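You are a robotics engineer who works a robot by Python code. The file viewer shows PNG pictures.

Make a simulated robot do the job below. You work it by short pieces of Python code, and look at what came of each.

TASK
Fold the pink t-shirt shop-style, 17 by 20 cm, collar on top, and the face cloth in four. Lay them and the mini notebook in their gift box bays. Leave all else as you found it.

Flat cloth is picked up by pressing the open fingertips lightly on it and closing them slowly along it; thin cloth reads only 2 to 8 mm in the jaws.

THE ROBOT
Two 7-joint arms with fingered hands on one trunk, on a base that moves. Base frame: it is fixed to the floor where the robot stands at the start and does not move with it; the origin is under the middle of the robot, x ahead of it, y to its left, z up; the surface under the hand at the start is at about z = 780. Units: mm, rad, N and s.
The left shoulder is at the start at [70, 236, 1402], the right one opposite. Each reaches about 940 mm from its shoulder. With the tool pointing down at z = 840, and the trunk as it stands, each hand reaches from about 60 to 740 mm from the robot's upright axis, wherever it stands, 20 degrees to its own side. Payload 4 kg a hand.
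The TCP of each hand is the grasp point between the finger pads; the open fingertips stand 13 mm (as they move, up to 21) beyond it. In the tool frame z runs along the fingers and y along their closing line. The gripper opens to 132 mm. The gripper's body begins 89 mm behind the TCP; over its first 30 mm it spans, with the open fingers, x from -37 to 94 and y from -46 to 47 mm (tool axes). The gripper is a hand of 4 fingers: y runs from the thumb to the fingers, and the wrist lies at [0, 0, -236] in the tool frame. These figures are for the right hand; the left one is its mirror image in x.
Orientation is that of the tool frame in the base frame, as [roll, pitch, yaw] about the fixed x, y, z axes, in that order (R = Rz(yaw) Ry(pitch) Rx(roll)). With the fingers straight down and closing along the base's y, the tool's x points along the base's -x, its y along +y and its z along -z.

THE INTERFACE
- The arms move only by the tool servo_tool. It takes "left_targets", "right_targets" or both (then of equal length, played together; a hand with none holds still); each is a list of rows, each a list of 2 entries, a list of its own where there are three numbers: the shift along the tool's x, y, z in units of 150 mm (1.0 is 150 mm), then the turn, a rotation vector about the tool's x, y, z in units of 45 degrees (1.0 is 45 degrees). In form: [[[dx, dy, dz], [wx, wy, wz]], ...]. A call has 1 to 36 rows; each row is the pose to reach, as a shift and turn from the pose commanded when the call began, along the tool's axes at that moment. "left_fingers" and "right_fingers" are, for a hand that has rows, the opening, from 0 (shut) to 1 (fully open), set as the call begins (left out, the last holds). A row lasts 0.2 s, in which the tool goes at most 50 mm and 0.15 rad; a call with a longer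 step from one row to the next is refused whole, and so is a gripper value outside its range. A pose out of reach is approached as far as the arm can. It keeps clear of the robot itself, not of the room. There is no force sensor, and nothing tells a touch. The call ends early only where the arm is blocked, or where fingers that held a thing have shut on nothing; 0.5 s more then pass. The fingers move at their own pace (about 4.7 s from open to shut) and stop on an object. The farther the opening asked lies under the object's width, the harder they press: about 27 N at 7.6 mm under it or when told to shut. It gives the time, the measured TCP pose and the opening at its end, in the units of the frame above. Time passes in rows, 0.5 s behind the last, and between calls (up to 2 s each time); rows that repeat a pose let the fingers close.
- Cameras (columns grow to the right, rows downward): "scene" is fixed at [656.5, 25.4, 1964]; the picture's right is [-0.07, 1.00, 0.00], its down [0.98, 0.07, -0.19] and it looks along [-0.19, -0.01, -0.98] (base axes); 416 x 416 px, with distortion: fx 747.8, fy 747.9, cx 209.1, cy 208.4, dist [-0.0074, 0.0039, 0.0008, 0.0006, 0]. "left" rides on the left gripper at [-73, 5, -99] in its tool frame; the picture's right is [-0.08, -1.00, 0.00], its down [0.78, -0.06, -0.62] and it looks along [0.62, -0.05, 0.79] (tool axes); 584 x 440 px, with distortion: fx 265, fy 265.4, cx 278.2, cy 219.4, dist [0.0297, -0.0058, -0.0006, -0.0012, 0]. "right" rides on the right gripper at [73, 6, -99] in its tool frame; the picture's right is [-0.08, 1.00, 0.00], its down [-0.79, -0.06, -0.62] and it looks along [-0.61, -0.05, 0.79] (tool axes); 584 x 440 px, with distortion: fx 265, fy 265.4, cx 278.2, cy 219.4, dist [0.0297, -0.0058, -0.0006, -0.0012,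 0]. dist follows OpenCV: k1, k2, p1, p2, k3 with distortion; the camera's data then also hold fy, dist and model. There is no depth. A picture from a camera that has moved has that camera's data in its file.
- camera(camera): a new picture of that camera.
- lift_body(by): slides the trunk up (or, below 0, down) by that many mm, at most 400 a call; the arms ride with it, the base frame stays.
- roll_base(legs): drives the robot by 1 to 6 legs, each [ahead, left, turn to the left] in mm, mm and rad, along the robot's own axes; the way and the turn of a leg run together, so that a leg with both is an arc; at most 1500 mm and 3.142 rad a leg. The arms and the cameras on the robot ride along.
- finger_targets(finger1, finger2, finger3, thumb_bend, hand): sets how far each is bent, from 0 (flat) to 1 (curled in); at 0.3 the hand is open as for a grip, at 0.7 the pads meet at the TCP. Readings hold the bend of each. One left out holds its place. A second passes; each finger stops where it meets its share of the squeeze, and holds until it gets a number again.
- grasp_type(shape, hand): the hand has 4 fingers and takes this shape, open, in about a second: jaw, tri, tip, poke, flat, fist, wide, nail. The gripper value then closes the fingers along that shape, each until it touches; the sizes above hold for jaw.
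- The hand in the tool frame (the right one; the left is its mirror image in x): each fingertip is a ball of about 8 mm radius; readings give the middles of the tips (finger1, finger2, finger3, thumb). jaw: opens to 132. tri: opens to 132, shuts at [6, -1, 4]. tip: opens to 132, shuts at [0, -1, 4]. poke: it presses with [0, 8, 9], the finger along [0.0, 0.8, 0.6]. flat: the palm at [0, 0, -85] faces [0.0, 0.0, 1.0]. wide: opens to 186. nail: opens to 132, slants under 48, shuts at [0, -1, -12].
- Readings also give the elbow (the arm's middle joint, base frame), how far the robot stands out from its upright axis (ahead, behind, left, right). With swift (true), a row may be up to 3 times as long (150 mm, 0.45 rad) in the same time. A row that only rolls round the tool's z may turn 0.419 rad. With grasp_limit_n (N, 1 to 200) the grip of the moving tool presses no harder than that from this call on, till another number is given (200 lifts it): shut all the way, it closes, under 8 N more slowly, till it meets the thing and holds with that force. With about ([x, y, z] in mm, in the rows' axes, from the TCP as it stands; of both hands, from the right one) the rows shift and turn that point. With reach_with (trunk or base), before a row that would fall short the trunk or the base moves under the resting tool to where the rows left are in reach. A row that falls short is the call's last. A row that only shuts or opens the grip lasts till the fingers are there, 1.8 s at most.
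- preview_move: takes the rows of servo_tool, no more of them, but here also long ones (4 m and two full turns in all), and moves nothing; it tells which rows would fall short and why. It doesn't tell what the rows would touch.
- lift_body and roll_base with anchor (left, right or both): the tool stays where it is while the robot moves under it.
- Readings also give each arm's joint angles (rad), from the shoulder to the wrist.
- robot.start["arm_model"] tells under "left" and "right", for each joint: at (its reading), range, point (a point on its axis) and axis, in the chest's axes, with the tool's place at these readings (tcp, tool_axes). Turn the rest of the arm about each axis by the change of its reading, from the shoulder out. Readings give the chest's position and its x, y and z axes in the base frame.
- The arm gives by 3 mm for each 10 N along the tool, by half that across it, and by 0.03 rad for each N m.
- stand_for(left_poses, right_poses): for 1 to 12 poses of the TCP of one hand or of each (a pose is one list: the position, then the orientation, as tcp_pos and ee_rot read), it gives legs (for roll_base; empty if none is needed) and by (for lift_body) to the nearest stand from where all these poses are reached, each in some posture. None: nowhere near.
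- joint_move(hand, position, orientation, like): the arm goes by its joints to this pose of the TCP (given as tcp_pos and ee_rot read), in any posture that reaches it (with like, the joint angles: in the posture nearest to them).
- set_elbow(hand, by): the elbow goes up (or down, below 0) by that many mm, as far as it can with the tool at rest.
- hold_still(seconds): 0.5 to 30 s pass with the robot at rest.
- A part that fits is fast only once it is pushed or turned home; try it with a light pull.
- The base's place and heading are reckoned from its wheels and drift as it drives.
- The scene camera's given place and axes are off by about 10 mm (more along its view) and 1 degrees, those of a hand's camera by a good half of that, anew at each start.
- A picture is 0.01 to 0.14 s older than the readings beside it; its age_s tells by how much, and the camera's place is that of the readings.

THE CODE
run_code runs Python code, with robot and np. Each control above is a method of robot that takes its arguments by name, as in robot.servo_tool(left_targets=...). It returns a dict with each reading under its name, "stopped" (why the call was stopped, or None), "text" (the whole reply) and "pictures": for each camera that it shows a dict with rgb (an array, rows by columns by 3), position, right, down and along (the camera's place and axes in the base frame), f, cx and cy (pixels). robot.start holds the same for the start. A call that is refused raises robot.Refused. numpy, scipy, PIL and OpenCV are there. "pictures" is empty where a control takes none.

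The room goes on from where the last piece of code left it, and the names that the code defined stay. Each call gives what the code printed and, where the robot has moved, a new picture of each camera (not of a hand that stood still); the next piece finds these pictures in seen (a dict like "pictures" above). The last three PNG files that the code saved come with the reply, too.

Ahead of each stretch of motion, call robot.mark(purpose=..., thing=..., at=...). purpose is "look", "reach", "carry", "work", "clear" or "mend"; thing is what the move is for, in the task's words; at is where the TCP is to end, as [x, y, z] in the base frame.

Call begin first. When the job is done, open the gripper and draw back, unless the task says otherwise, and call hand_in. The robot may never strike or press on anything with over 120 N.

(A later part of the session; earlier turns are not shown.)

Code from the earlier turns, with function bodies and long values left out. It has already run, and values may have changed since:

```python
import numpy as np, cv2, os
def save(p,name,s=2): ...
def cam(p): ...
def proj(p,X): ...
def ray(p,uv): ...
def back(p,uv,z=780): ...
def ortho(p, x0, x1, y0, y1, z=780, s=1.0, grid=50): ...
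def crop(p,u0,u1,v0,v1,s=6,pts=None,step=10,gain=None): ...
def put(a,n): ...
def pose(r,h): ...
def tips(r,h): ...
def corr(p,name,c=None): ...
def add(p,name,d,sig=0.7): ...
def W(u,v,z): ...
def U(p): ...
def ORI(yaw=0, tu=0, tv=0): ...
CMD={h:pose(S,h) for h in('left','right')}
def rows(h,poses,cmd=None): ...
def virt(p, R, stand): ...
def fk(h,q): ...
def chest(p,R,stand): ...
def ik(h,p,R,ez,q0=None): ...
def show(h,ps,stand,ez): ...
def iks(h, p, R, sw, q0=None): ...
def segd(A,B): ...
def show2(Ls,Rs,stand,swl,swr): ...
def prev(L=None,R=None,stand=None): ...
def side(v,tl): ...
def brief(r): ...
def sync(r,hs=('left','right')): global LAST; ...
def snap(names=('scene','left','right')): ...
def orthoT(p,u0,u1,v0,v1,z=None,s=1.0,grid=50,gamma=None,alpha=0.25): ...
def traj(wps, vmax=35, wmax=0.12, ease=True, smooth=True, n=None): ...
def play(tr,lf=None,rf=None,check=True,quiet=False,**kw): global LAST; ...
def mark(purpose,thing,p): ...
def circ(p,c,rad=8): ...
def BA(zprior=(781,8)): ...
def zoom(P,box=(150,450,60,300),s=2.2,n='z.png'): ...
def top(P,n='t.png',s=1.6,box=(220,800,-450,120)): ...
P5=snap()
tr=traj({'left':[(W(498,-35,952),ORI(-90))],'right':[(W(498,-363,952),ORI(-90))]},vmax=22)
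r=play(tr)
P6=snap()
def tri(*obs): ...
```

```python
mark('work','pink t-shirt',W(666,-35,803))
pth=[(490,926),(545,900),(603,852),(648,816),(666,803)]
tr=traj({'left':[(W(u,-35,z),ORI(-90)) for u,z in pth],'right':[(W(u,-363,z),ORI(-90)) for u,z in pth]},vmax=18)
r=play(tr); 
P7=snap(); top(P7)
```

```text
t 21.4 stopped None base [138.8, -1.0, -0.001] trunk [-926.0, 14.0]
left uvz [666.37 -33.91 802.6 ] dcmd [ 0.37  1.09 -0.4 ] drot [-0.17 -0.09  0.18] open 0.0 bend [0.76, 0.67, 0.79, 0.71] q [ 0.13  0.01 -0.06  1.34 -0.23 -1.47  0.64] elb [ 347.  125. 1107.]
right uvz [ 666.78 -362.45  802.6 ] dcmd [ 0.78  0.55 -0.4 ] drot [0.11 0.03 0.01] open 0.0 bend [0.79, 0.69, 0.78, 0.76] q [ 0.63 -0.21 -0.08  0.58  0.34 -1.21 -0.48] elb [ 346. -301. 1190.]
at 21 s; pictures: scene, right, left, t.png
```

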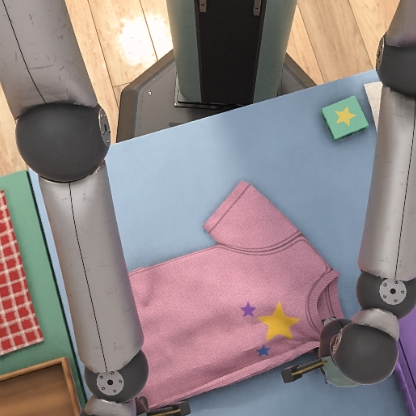

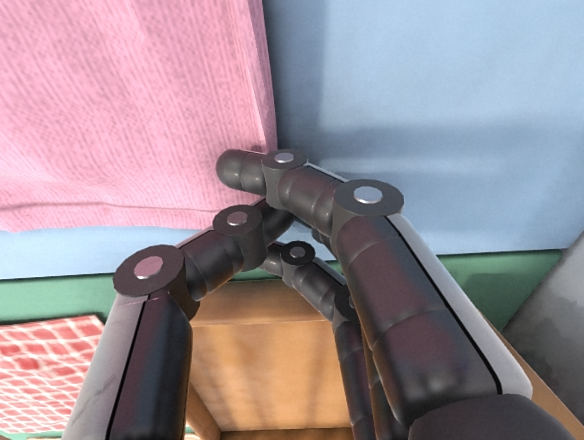

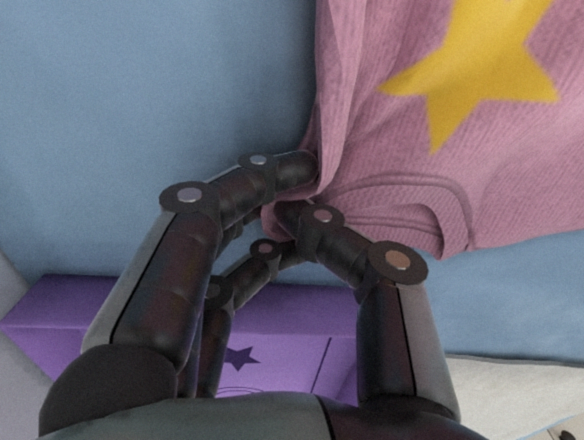

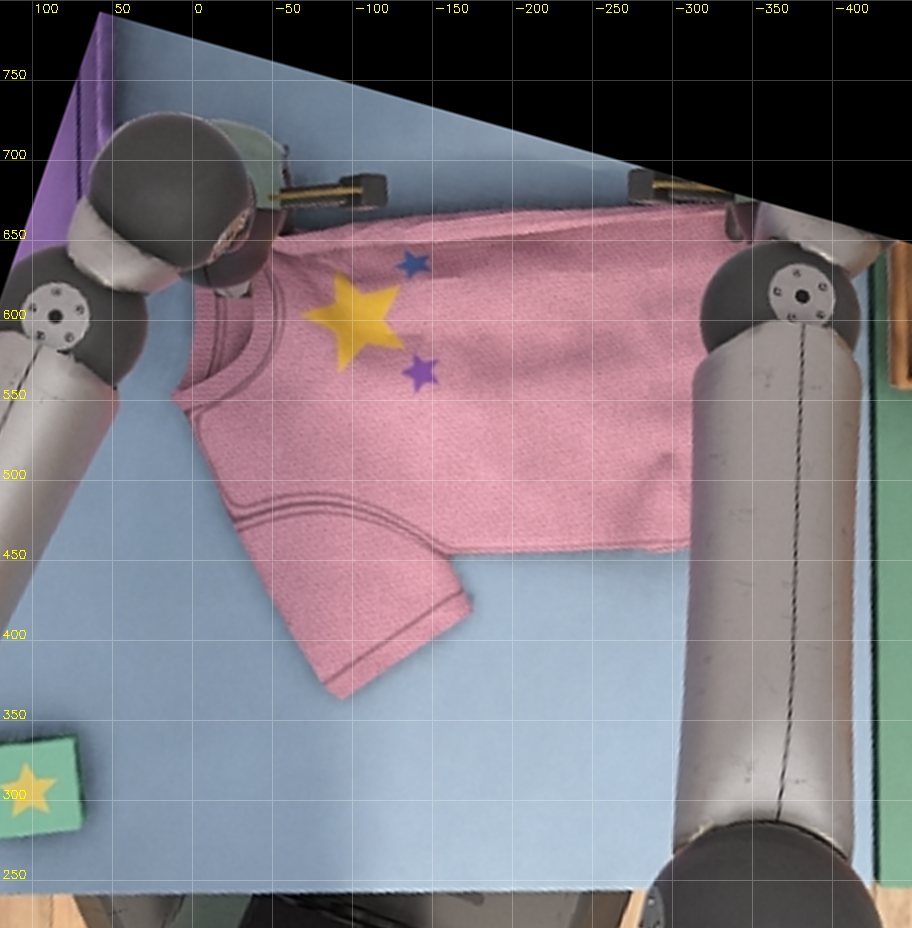

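```python
mark('clear','pink t-shirt',W(706,-35,835))
seq=[(666,803,0),(667,803,0),(671,803,1),(678,803,2.5),(687,804,4.5),(696,804,6.5),(704,805,8),(710,806,9),(713,812,10),(712,824,10),(706,838,10)]
tr={'left':[(W(u,-35,z),ORI(-90,0,-t)) for u,z,t in seq],'right':[(W(u,-363,z),ORI(-90,0,-t)) for u,z,t in seq]}
r=play(tr,lf=0.36,rf=0.36)
P8=snap(); top(P8)
```

```text
t 25.6 stopped None base [138.8, -1.0, -0.001] trunk [-926.0, 14.0]
left uvz [705.98 -34.98 838.2 ] dcmd [-0.02  0.02  0.2 ] drot [-0.11  0.17  0.01] open 47.7 bend [0.56, 0.55, 0.56, 0.55] q [ 0.13  0.09 -0.16  1.45 -0.16 -1.41  0.68] elb [ 354.  148. 1108.]
right uvz [ 706.36 -362.45  837.4 ] dcmd [ 0.36  0.55 -0.6 ] drot [-0.17 -0.    0.12] open 48.0 bend [0.56, 0.56, 0.56, 0.55] q [ 0.56 -0.24 -0.05  0.79  0.37 -1.17 -0.56] elb [ 330. -287. 1177.]
at 26 s; pictures: scene, right, left, t.png
```

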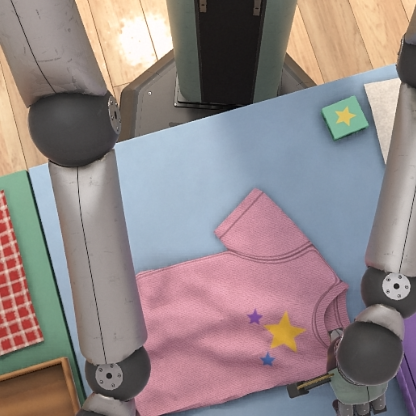

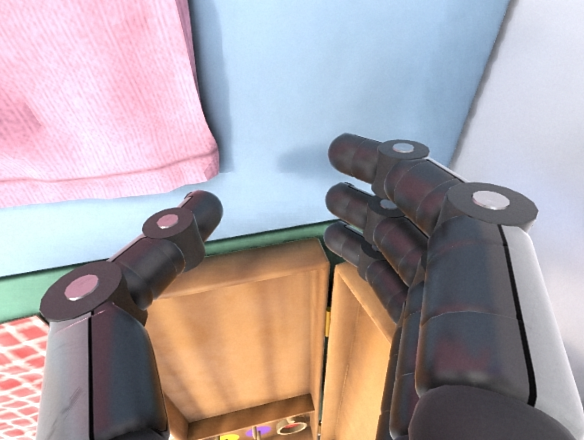

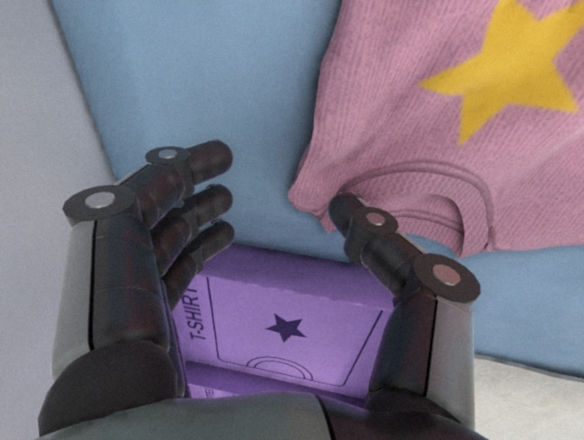

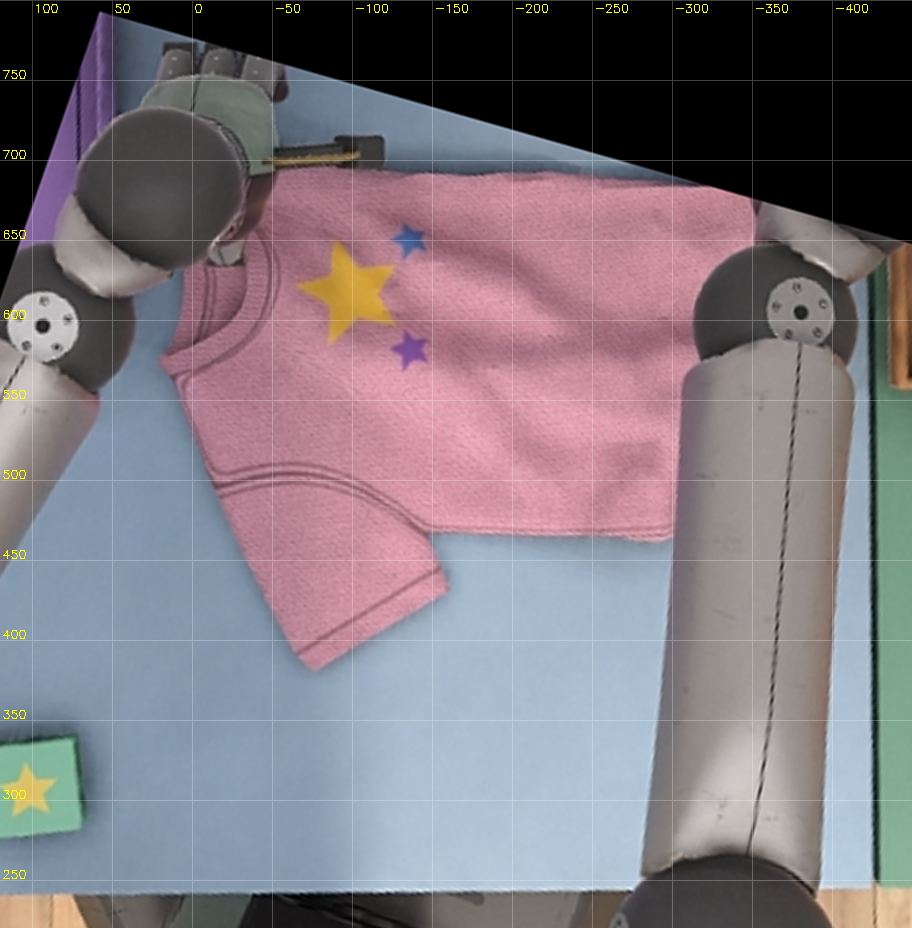

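```python
mark('reach','pink t-shirt',W(527,-30,825))
tr=traj({'left':[(W(610,-32,848),ORI(-90,0,-5)),(W(527,-30,826),ORI(-90,0,-1.5))],'right':[(W(610,-358,848),ORI(-90,0,-5)),(W(522,-356,826),ORI(-90,0,-1.5))]},vmax=32)
r=play(tr,lf=0.45,rf=0.45)
P9=snap(); top(P9); put(orthoT(corr(P9['right'],'right'),400,740,-430,-260,z=785,s=3,gamma=1.5,grid=20),'a.png')
```

```text
t 28.3 stopped None base [138.8, -1.0, -0.001] trunk [-926.0, 14.0]
left uvz [527.43 -29.39 825.4 ] dcmd [ 0.43  0.61 -0.6 ] drot [-0.4  -0.08 -0.11] open 58.6 bend [0.52, 0.52, 0.52, 0.52] q [-0.24  0.08 -0.24  1.8  -0.13 -1.52  0.74] elb [ 232.  186. 1103.]
right uvz [ 521.4  -356.61  826.3 ] dcmd [-0.6  -0.61  0.3 ] drot [ 0.23 -0.31  0.07] open 58.9 bend [0.52, 0.52, 0.52, 0.52] q [ 0.06 -0.04 -0.24  1.49  0.36 -1.52 -0.48] elb [ 164. -290. 1102.]
at 28 s; pictures: scene, right, left, t.png, a.png
```

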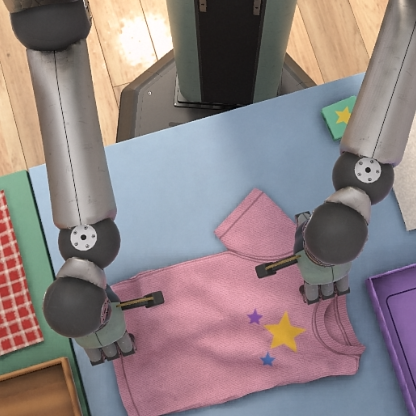

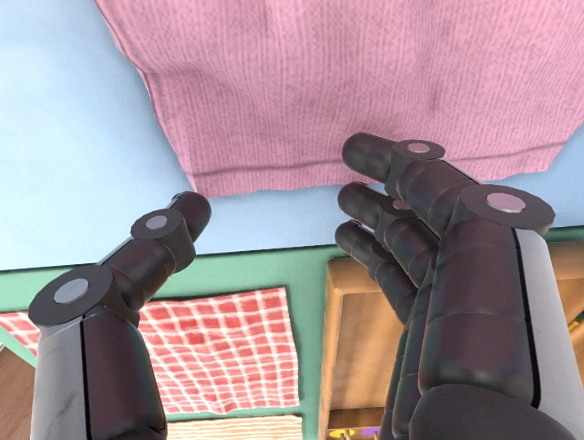

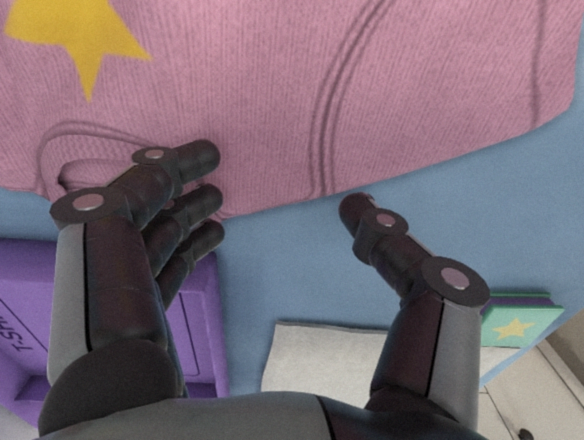

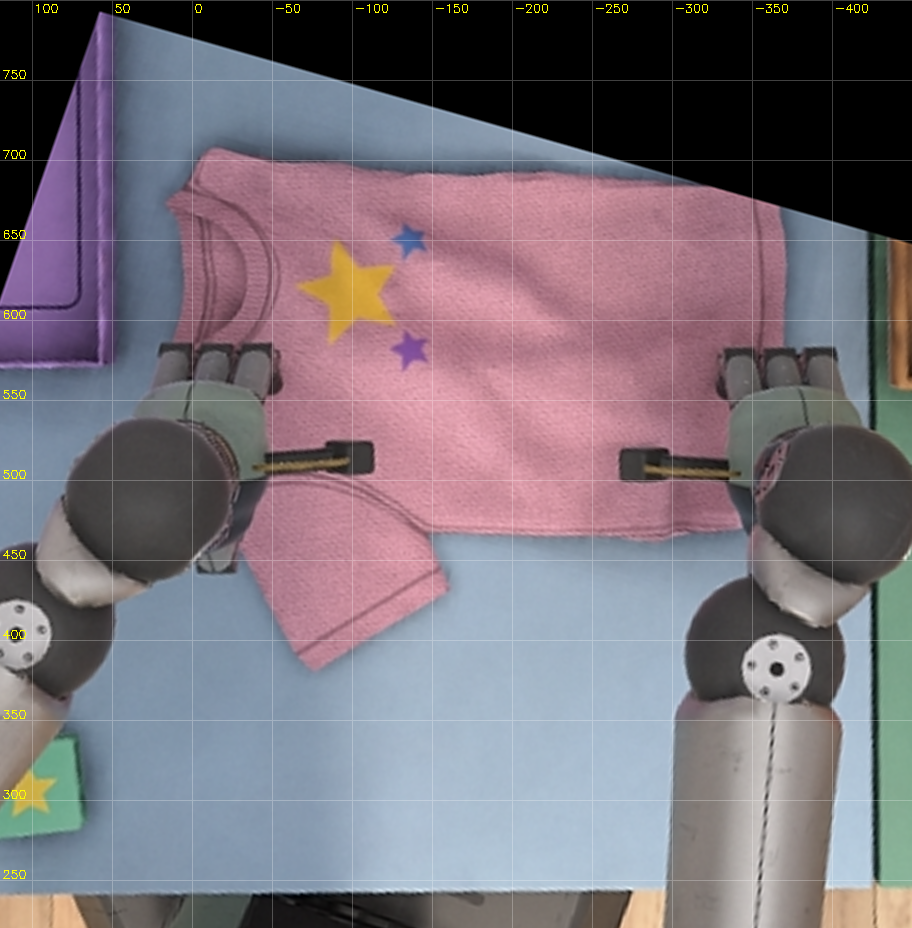

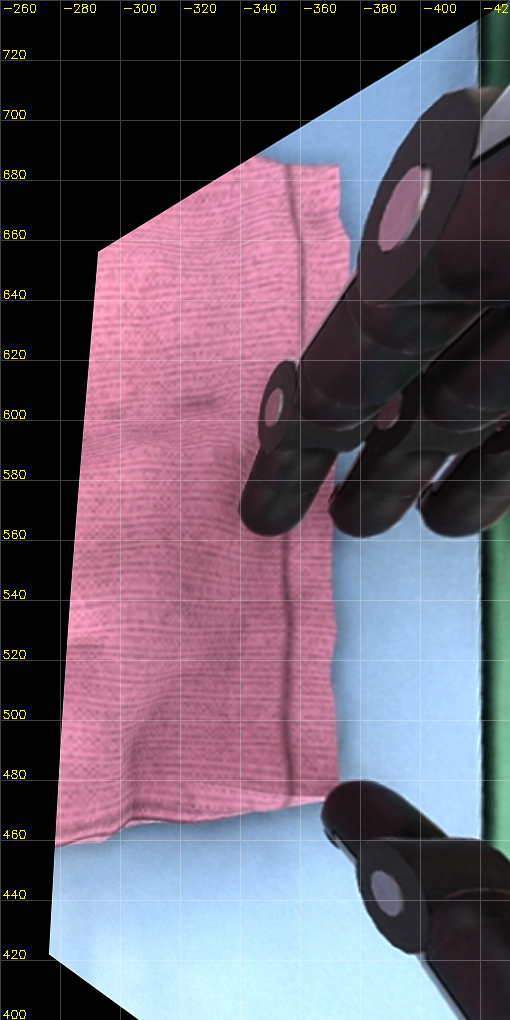

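```python
print(r['left_fingertips'],r['right_fingertips'])
mark('reach','pink t-shirt',W(530,-33,794))
tr=traj({'left':[(W(530,-33,810),ORI(-90,0,-1.8)),(W(530,-33,793.5),ORI(-90,0,-1.8))],'right':[(W(527,-336,810),ORI(-90,0,-2.5)),(W(528,-335,793.5),ORI(-90,0,-2.5))]},vmax=11)
r=play(tr); print(r['left_fingertips'],r['right_fingertips'])
P10=snap()
```

```text
[[-23.5, 36.9, 5.2], [-0.1, 36.7, 5.4], [23.5, 37.2, 5.2], [-0.4, -39.6, 3.1]] [[23.1, 37.9, 5.5], [-0.4, 37.2, 5.1], [-23.1, 37.1, 4.6], [-0.5, -39.3, 4.0]]
t 29.9 stopped None base [138.8, -1.0, -0.001] trunk [-926.0, 14.0]
left uvz [530.55 -32.79 795.8 ] dcmd [0.55 0.21 2.3 ] drot [-0.52  0.22 -0.11] open 58.9 bend [0.52, 0.52, 0.52, 0.52] q [-0.21  0.08 -0.26  1.69 -0.12 -1.44  0.75] elb [ 242.  183. 1101.]
right uvz [ 527.49 -334.77  795.9 ] dcmd [-0.51  0.23  2.4 ] drot [-0.    0.    0.07] open 59.2 bend [0.52, 0.52, 0.52, 0.52] q [ 0.07 -0.08 -0.25  1.38  0.35 -1.41 -0.45] elb [ 172. -277. 1104.]
[[-23.5, 36.9, 5.2], [-0.1, 36.7, 5.4], [23.5, 38.5, 4.8], [-0.4, -39.6, 3.1]] [[22.6, 37.3, 4.8], [-0.4, 37.2, 5.1], [-23.1, 37.1, 4.6], [0.3, -39.8, 2.8]]
at 30 s; pictures: scene, right, left
```

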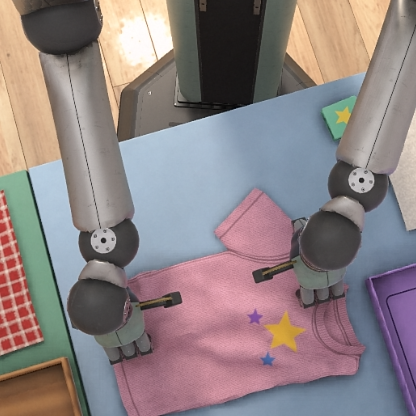

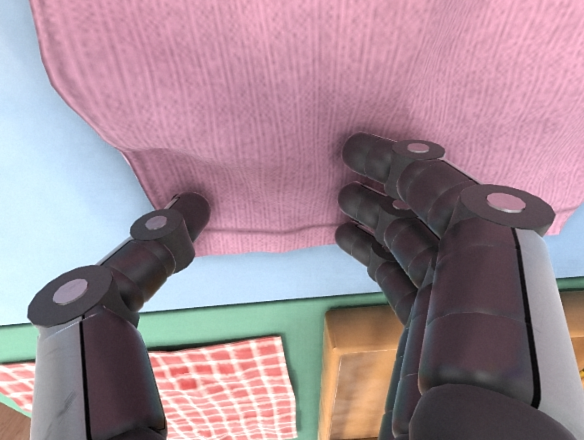

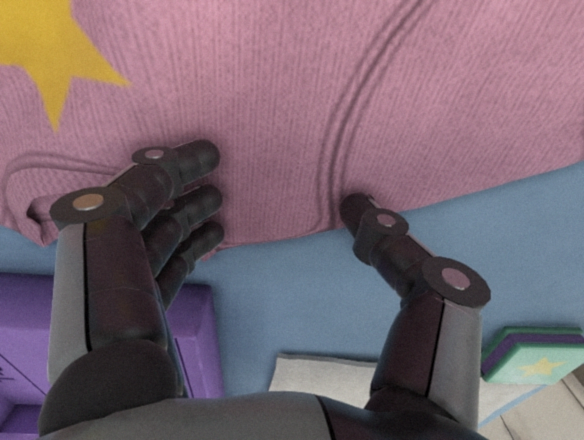

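```python
hold=lambda n,hs=('left','right'):{h:[CMD[h]]*n for h in hs}
r=play(hold(7),lf=0.13,rf=0.13,check=False); print(r['left_fingertips'],r['right_fingertips'])
P11=snap(); zoom(P11); top(P11)
```

```text
t 32.5 stopped None base [138.8, -1.0, -0.001] trunk [-926.0, 14.0]
left uvz [530.7  -32.95 795.4 ] dcmd [0.7  0.05 1.9 ] drot [-0.11 -0.12  0.01] open 10.5 bend [0.68, 0.68, 0.69, 0.67] q [-0.2   0.1  -0.28  1.69 -0.11 -1.44  0.76] elb [ 244.  187. 1101.]
right uvz [ 527.74 -334.96  795.4 ] dcmd [-0.26  0.04  1.9 ] drot [ 0.11 -0.11  0.18] open 9.0 bend [0.69, 0.68, 0.68, 0.67] q [ 0.07 -0.08 -0.25  1.38  0.35 -1.4  -0.46] elb [ 171. -277. 1104.]
[[-22.0, 11.9, 5.4], [0.7, 12.2, 4.5], [22.6, 9.6, 3.9], [-0.5, -13.2, 1.8]] [[22.3, 9.8, 3.8], [0.6, 11.9, 5.3], [-22.7, 10.4, 5.1], [0.2, -11.9, 3.6]]
at 33 s; pictures: scene, right, left, z.png, t.png
```

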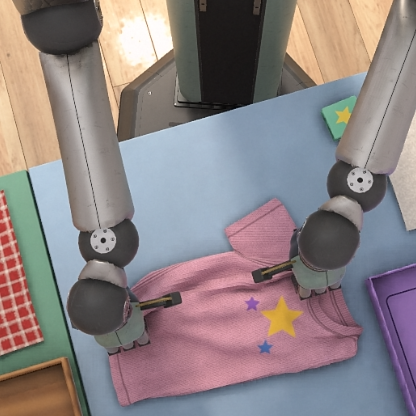

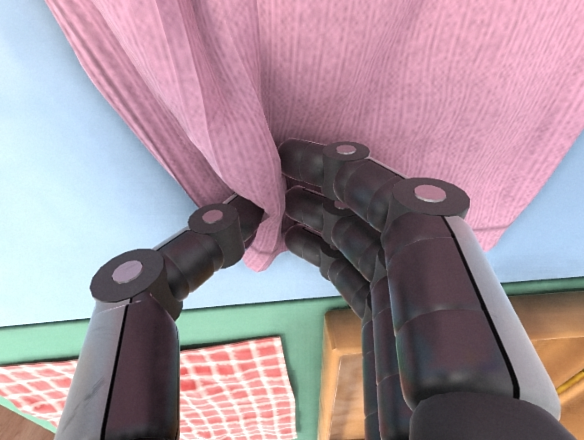

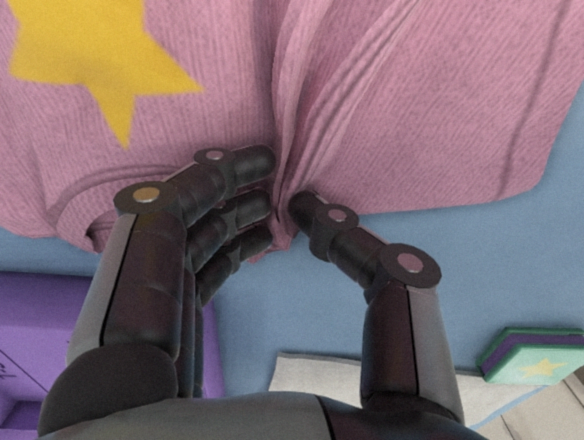

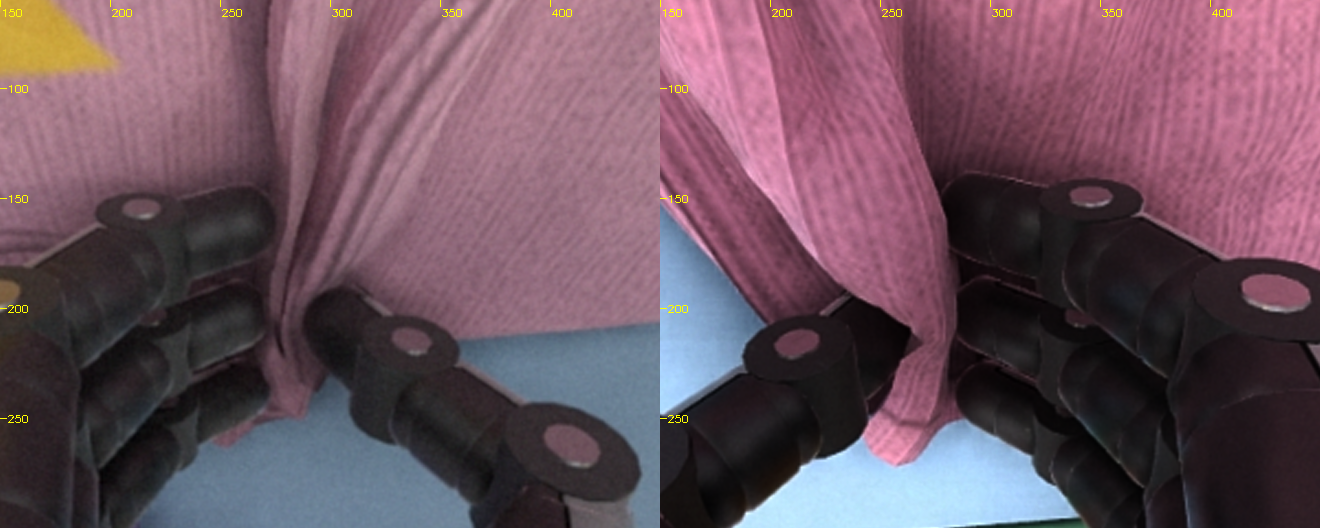

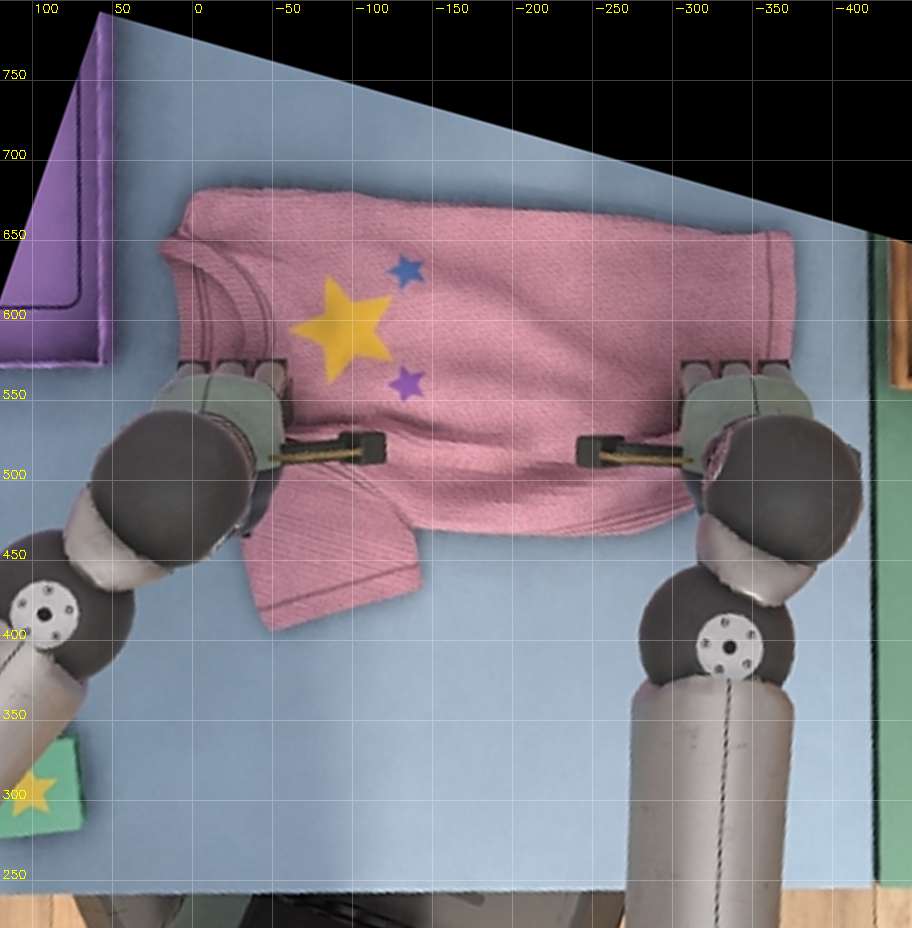

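```python
r=play(hold(4),lf=0,rf=0,check=False,grasp_limit_n=10); print(r['left_fingertips'],r['right_fingertips'])
P12=snap(); zoom(P12)
```

```text
t 34.1 stopped None base [138.8, -1.0, -0.001] trunk [-926.0, 14.0]
left uvz [530.7  -32.95 795.2 ] dcmd [0.7  0.05 1.7 ] drot [-0.11 -0.12  0.01] open 7.4 bend [0.7, 0.68, 0.71, 0.68] q [-0.2   0.1  -0.28  1.69 -0.11 -1.44  0.76] elb [ 244.  187. 1101.]
right uvz [ 527.99 -335.16  795.5 ] dcmd [-0.01 -0.16  2.  ] drot [ 0.06 -0.17  0.12] open 4.7 bend [0.7, 0.69, 0.72, 0.69] q [ 0.07 -0.08 -0.25  1.38  0.35 -1.4  -0.46] elb [ 171. -277. 1104.]
[[-23.1, 8.9, 3.6], [0.0, 11.1, 5.1], [23.2, 7.1, 3.7], [0.2, -9.8, 1.5]] [[22.1, 8.6, 4.7], [-0.6, 10.1, 5.8], [-23.0, 5.6, 2.8], [0.2, -8.0, 2.1]]
at 34 s; pictures: scene, right, left, z.png
```

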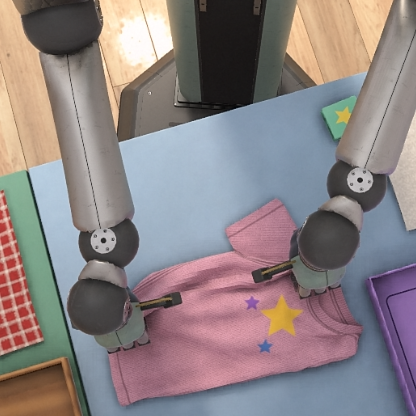

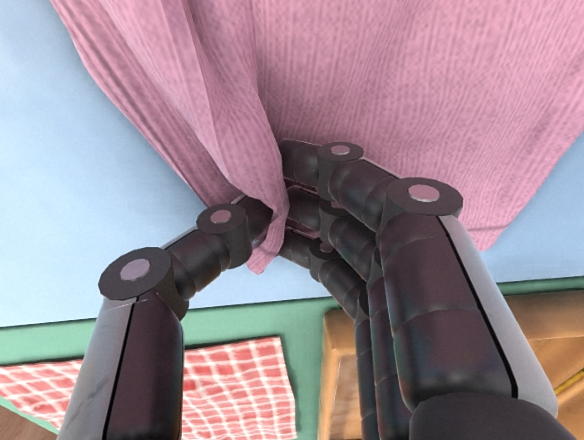

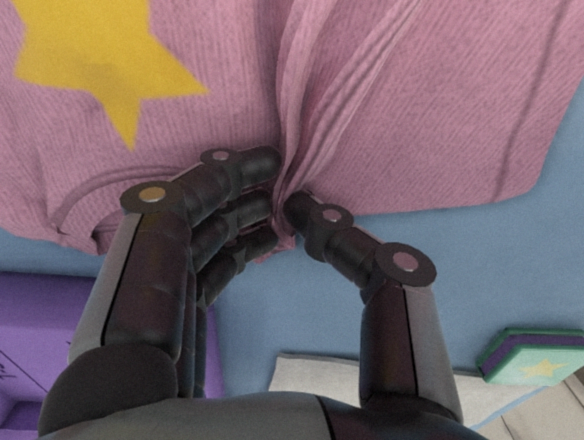

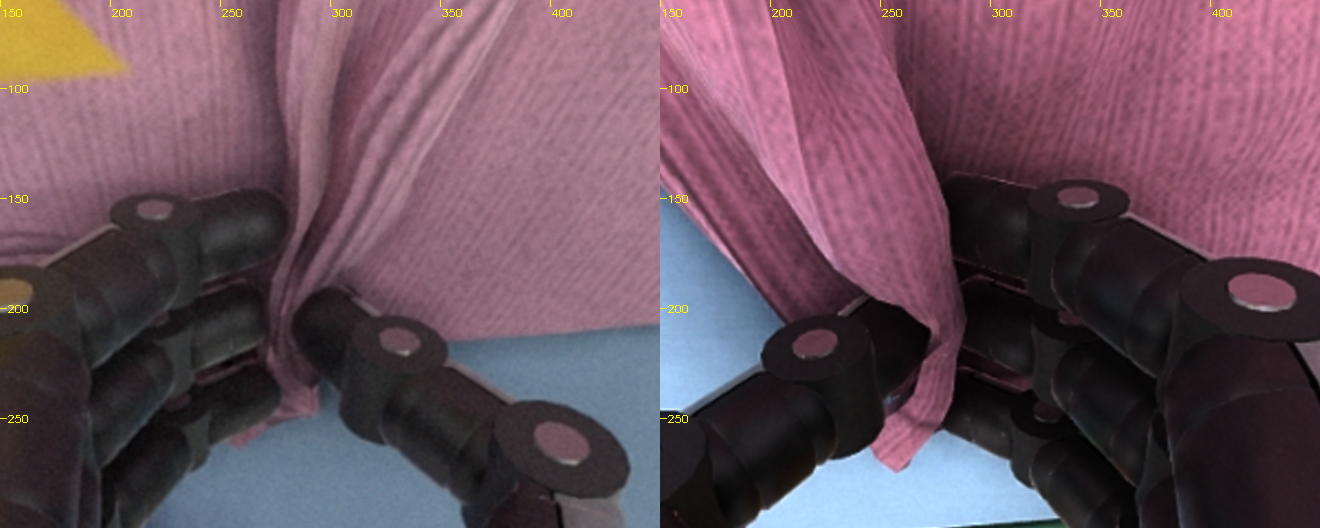

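```python
mark('work','pink t-shirt',W(668,-33,944))
tr=traj({'left':[(W(536,-33,818),ORI(-90)),(W(600,-32,882),ORI(-90)),(W(668,-32,944),ORI(-90))],'right':[(W(532,-335,818),ORI(-90)),(W(578,-337,882),ORI(-90)),(W(628,-337,944),ORI(-90))]},vmax=18)
r=play(tr); print(r['left_fingertips'],r['right_fingertips'])
P13=snap(); top(P13)
```

```text
t 37.4 stopped None base [138.8, -1.0, -0.001] trunk [-926.0, 14.0]
left uvz [668.14 -31.47 944.2 ] dcmd [0.14 0.53 0.2 ] drot [-0.17 -0.03  0.07] open 7.1 bend [0.71, 0.68, 0.71, 0.68] q [ 0.14 -0.07  0.03  1.73 -0.24 -1.87  0.57] elb [ 339.  100. 1108.]
right uvz [ 627.38 -336.71  944.4 ] dcmd [-0.62  0.29  0.4 ] drot [-0.11 -0.02 -0.05] open 2.2 bend [0.71, 0.68, 0.72, 0.7] q [ 0.39 -0.07 -0.38  1.38  0.37 -1.79 -0.35] elb [ 271. -315. 1140.]
[[-23.0, 8.5, 3.9], [0.0, 11.1, 5.1], [22.7, 5.9, 2.8], [-0.7, -8.8, 2.1]] [[22.8, 5.7, 3.4], [0.3, 11.2, 5.7], [-23.2, 2.7, 2.8], [-0.4, -6.3, 2.7]]
at 38 s; pictures: scene, right, left, t.png
```

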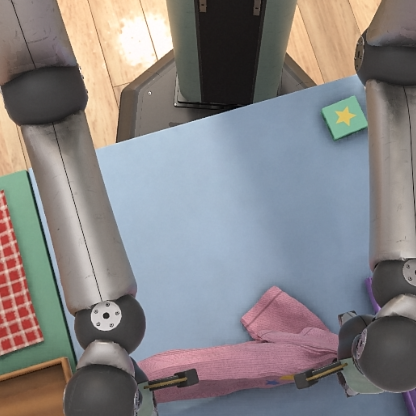

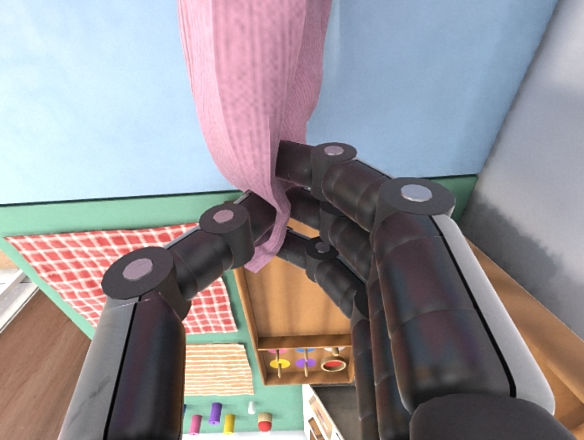

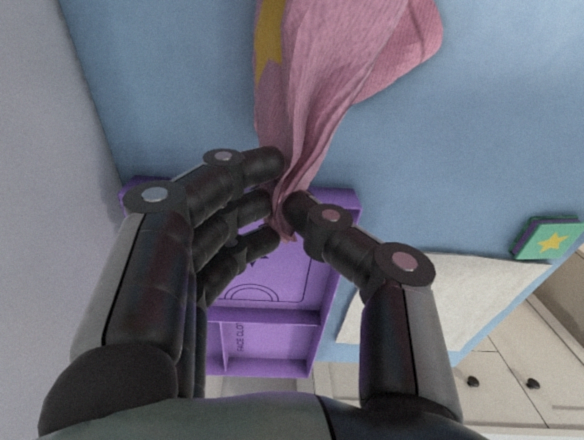

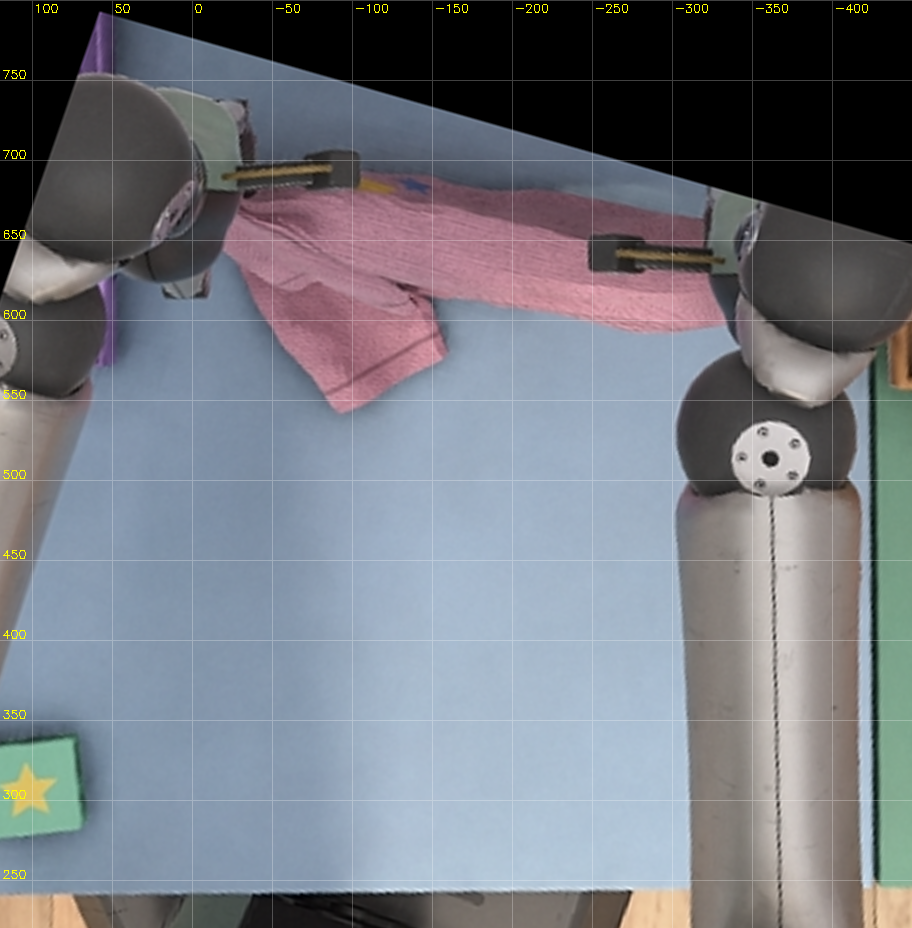

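```python
put(crop(P13['scene'],120,360,270,416,5,step=20),'a.png')
put(np.hstack([crop(P13['left'],230,460,0,260,3,step=20,gain=0.8),crop(P13['right'],160,360,0,260,3,step=20,gain=1.6)]),'b.png')
print(tri((P13['scene'],'scene',(275,286)),(P13['left'],'left',(442,48))))
```

```text
(array([544.76, -92.94, 798.13]), np.float64(0.6))
at 38 s; pictures: a.png, b.png
```

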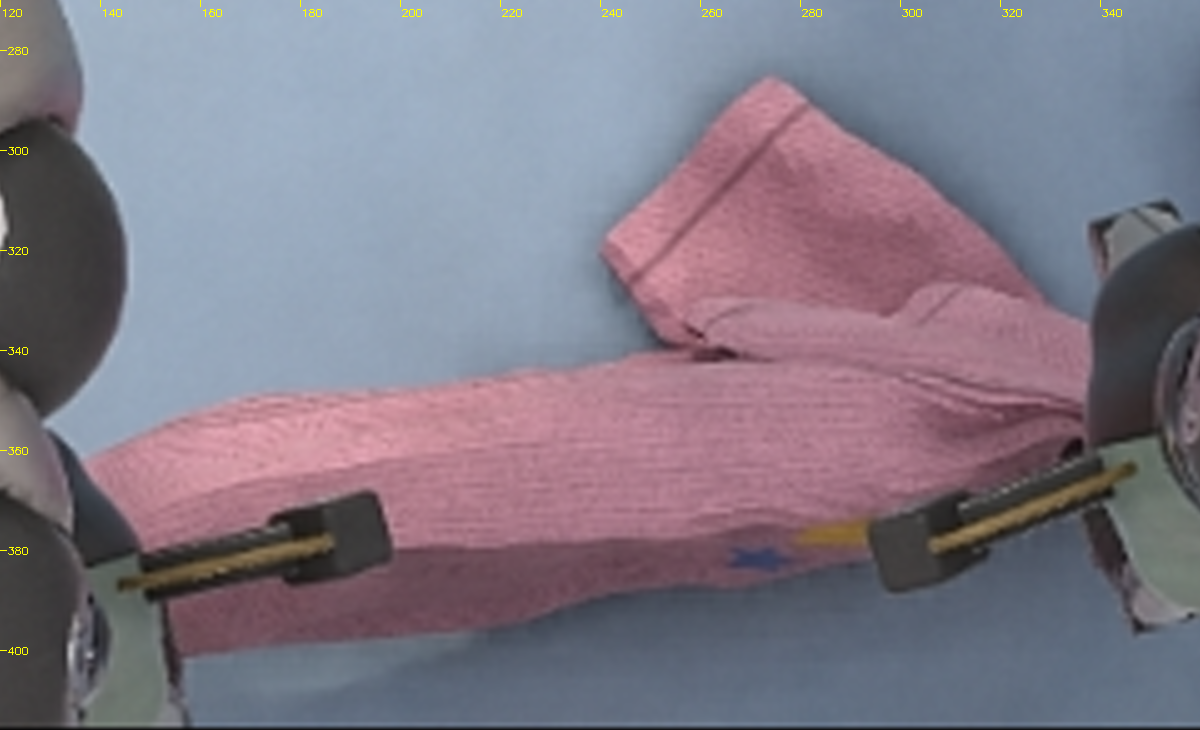

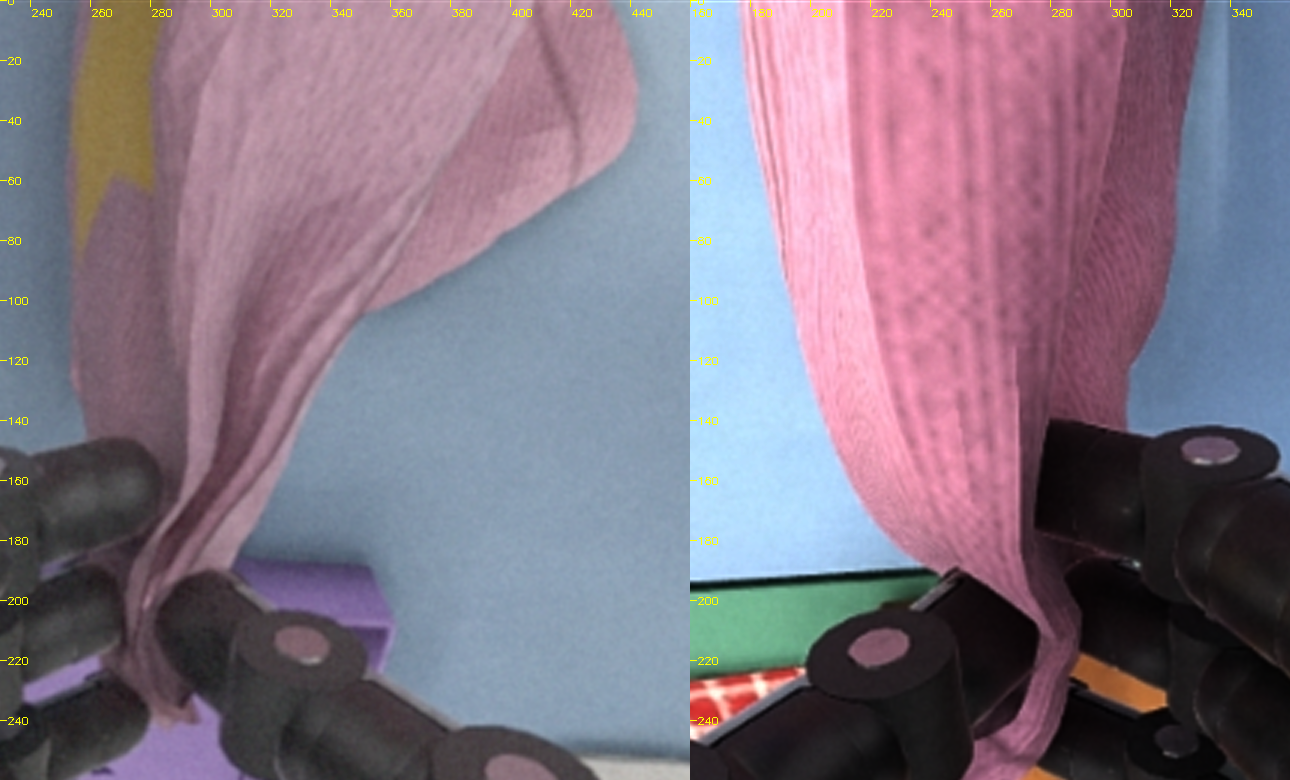

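```python
mark('work','pink t-shirt',W(518,-35,806))
pl_=[(644,-32,918),(595,-33,870),(549,-34,828),(526,-35,810),(518,-35,806)]
pr_=[(607,-337,918),(562,-338,870),(518,-338,828),(497,-339,810),(490,-339,806)]
tr=traj({'left':[(W(*p),ORI(-90)) for p in pl_],'right':[(W(*p),ORI(-90)) for p in pr_]},vmax=17)
r=play(tr); print(r['left_fingertips'],r['right_fingertips'])
P14=snap(); top(P14)
```

```text
t 41.6 stopped None base [138.8, -1.0, -0.001] trunk [-926.0, 14.0]
left uvz [518.87 -34.64 805.6 ] dcmd [ 0.87  0.36 -0.4 ] drot [-0.11 -0.09 -0.05] open 6.8 bend [0.71, 0.68, 0.71, 0.68] q [-0.22  0.07 -0.25  1.73 -0.16 -1.49  0.79] elb [ 235.  182. 1102.]
right uvz [ 489.62 -339.35  805.8 ] dcmd [-0.38 -0.35 -0.2 ] drot [-0.34 -0.03  0.07] open 2.2 bend [0.71, 0.68, 0.72, 0.7] q [-0.01 -0.02 -0.29  1.5   0.35 -1.49 -0.42] elb [ 140. -288. 1100.]
[[-23.5, 6.8, 4.0], [0.0, 11.1, 5.1], [22.7, 5.9, 2.8], [-0.7, -8.8, 2.1]] [[22.8, 5.7, 3.4], [0.3, 11.2, 5.7], [-23.2, 2.7, 2.8], [-0.4, -6.3, 2.7]]
at 42 s; pictures: scene, right, left, t.png
```

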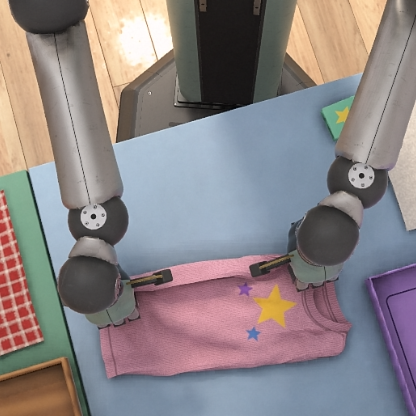

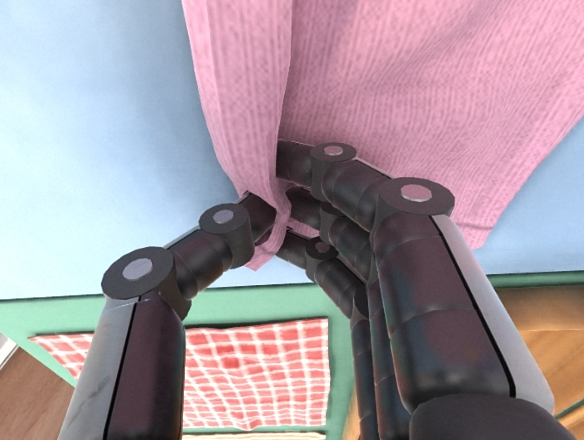

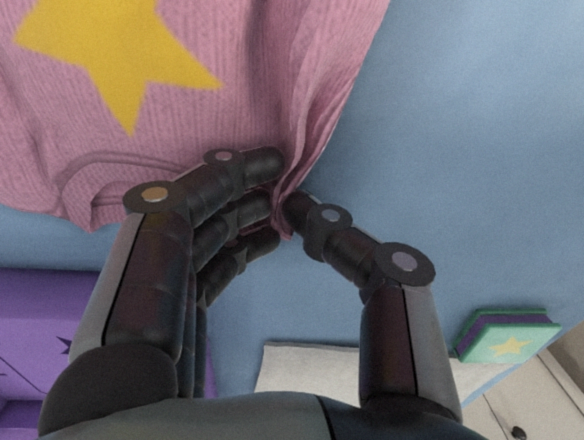

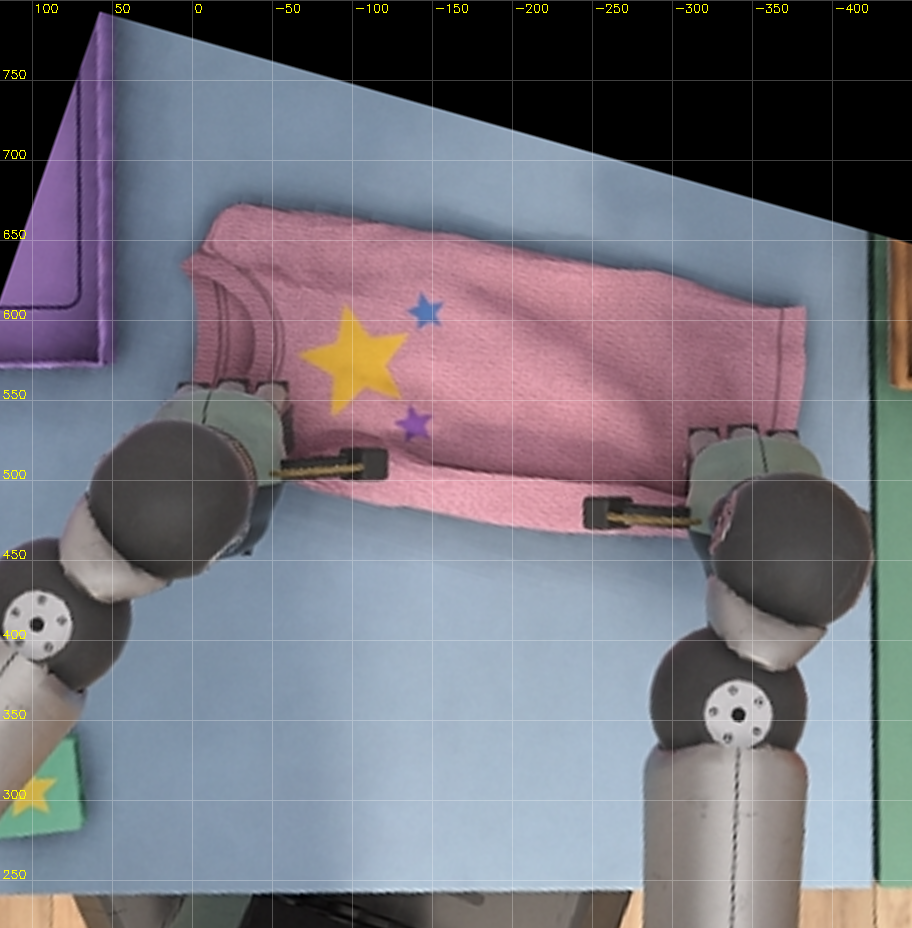

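```python
mark('clear','pink t-shirt',W(470,-35,850))
seq=[(0,806),(-1,806),(-4,806),(-10,806),(-18,806),(-26,806),(-34,807),(-40,808),(-44,814),(-46,828),(-46,846)]
tr={'left':[(W(518+d,-35+0.1*d,z),ORI(-90)) for d,z in seq],'right':[(W(490+d,-339+0.1*d,z),ORI(-90)) for d,z in seq]}
r=play(tr,lf=0.36,rf=0.36)
P15=snap(); top(P15)
```

```text
t 45.4 stopped None base [138.8, -1.0, -0.001] trunk [-926.0, 14.0]
left uvz [472.01 -39.29 845.9 ] dcmd [ 0.01  0.31 -0.1 ] drot [-0.11  0.03 -0.11] open 46.2 bend [0.56, 0.56, 0.56, 0.56] q [-0.32  0.12 -0.35  1.93 -0.12 -1.58  0.84] elb [ 208.  206. 1110.]
right uvz [ 443.79 -344.39  845.9 ] dcmd [-0.21 -0.79 -0.1 ] drot [ 0.06 -0.09  0.07] open 47.1 bend [0.56, 0.56, 0.56, 0.56] q [-0.14  0.06 -0.29  1.76  0.36 -1.61 -0.41] elb [  90. -296. 1099.]
at 45 s; pictures: scene, right, left, t.png
```

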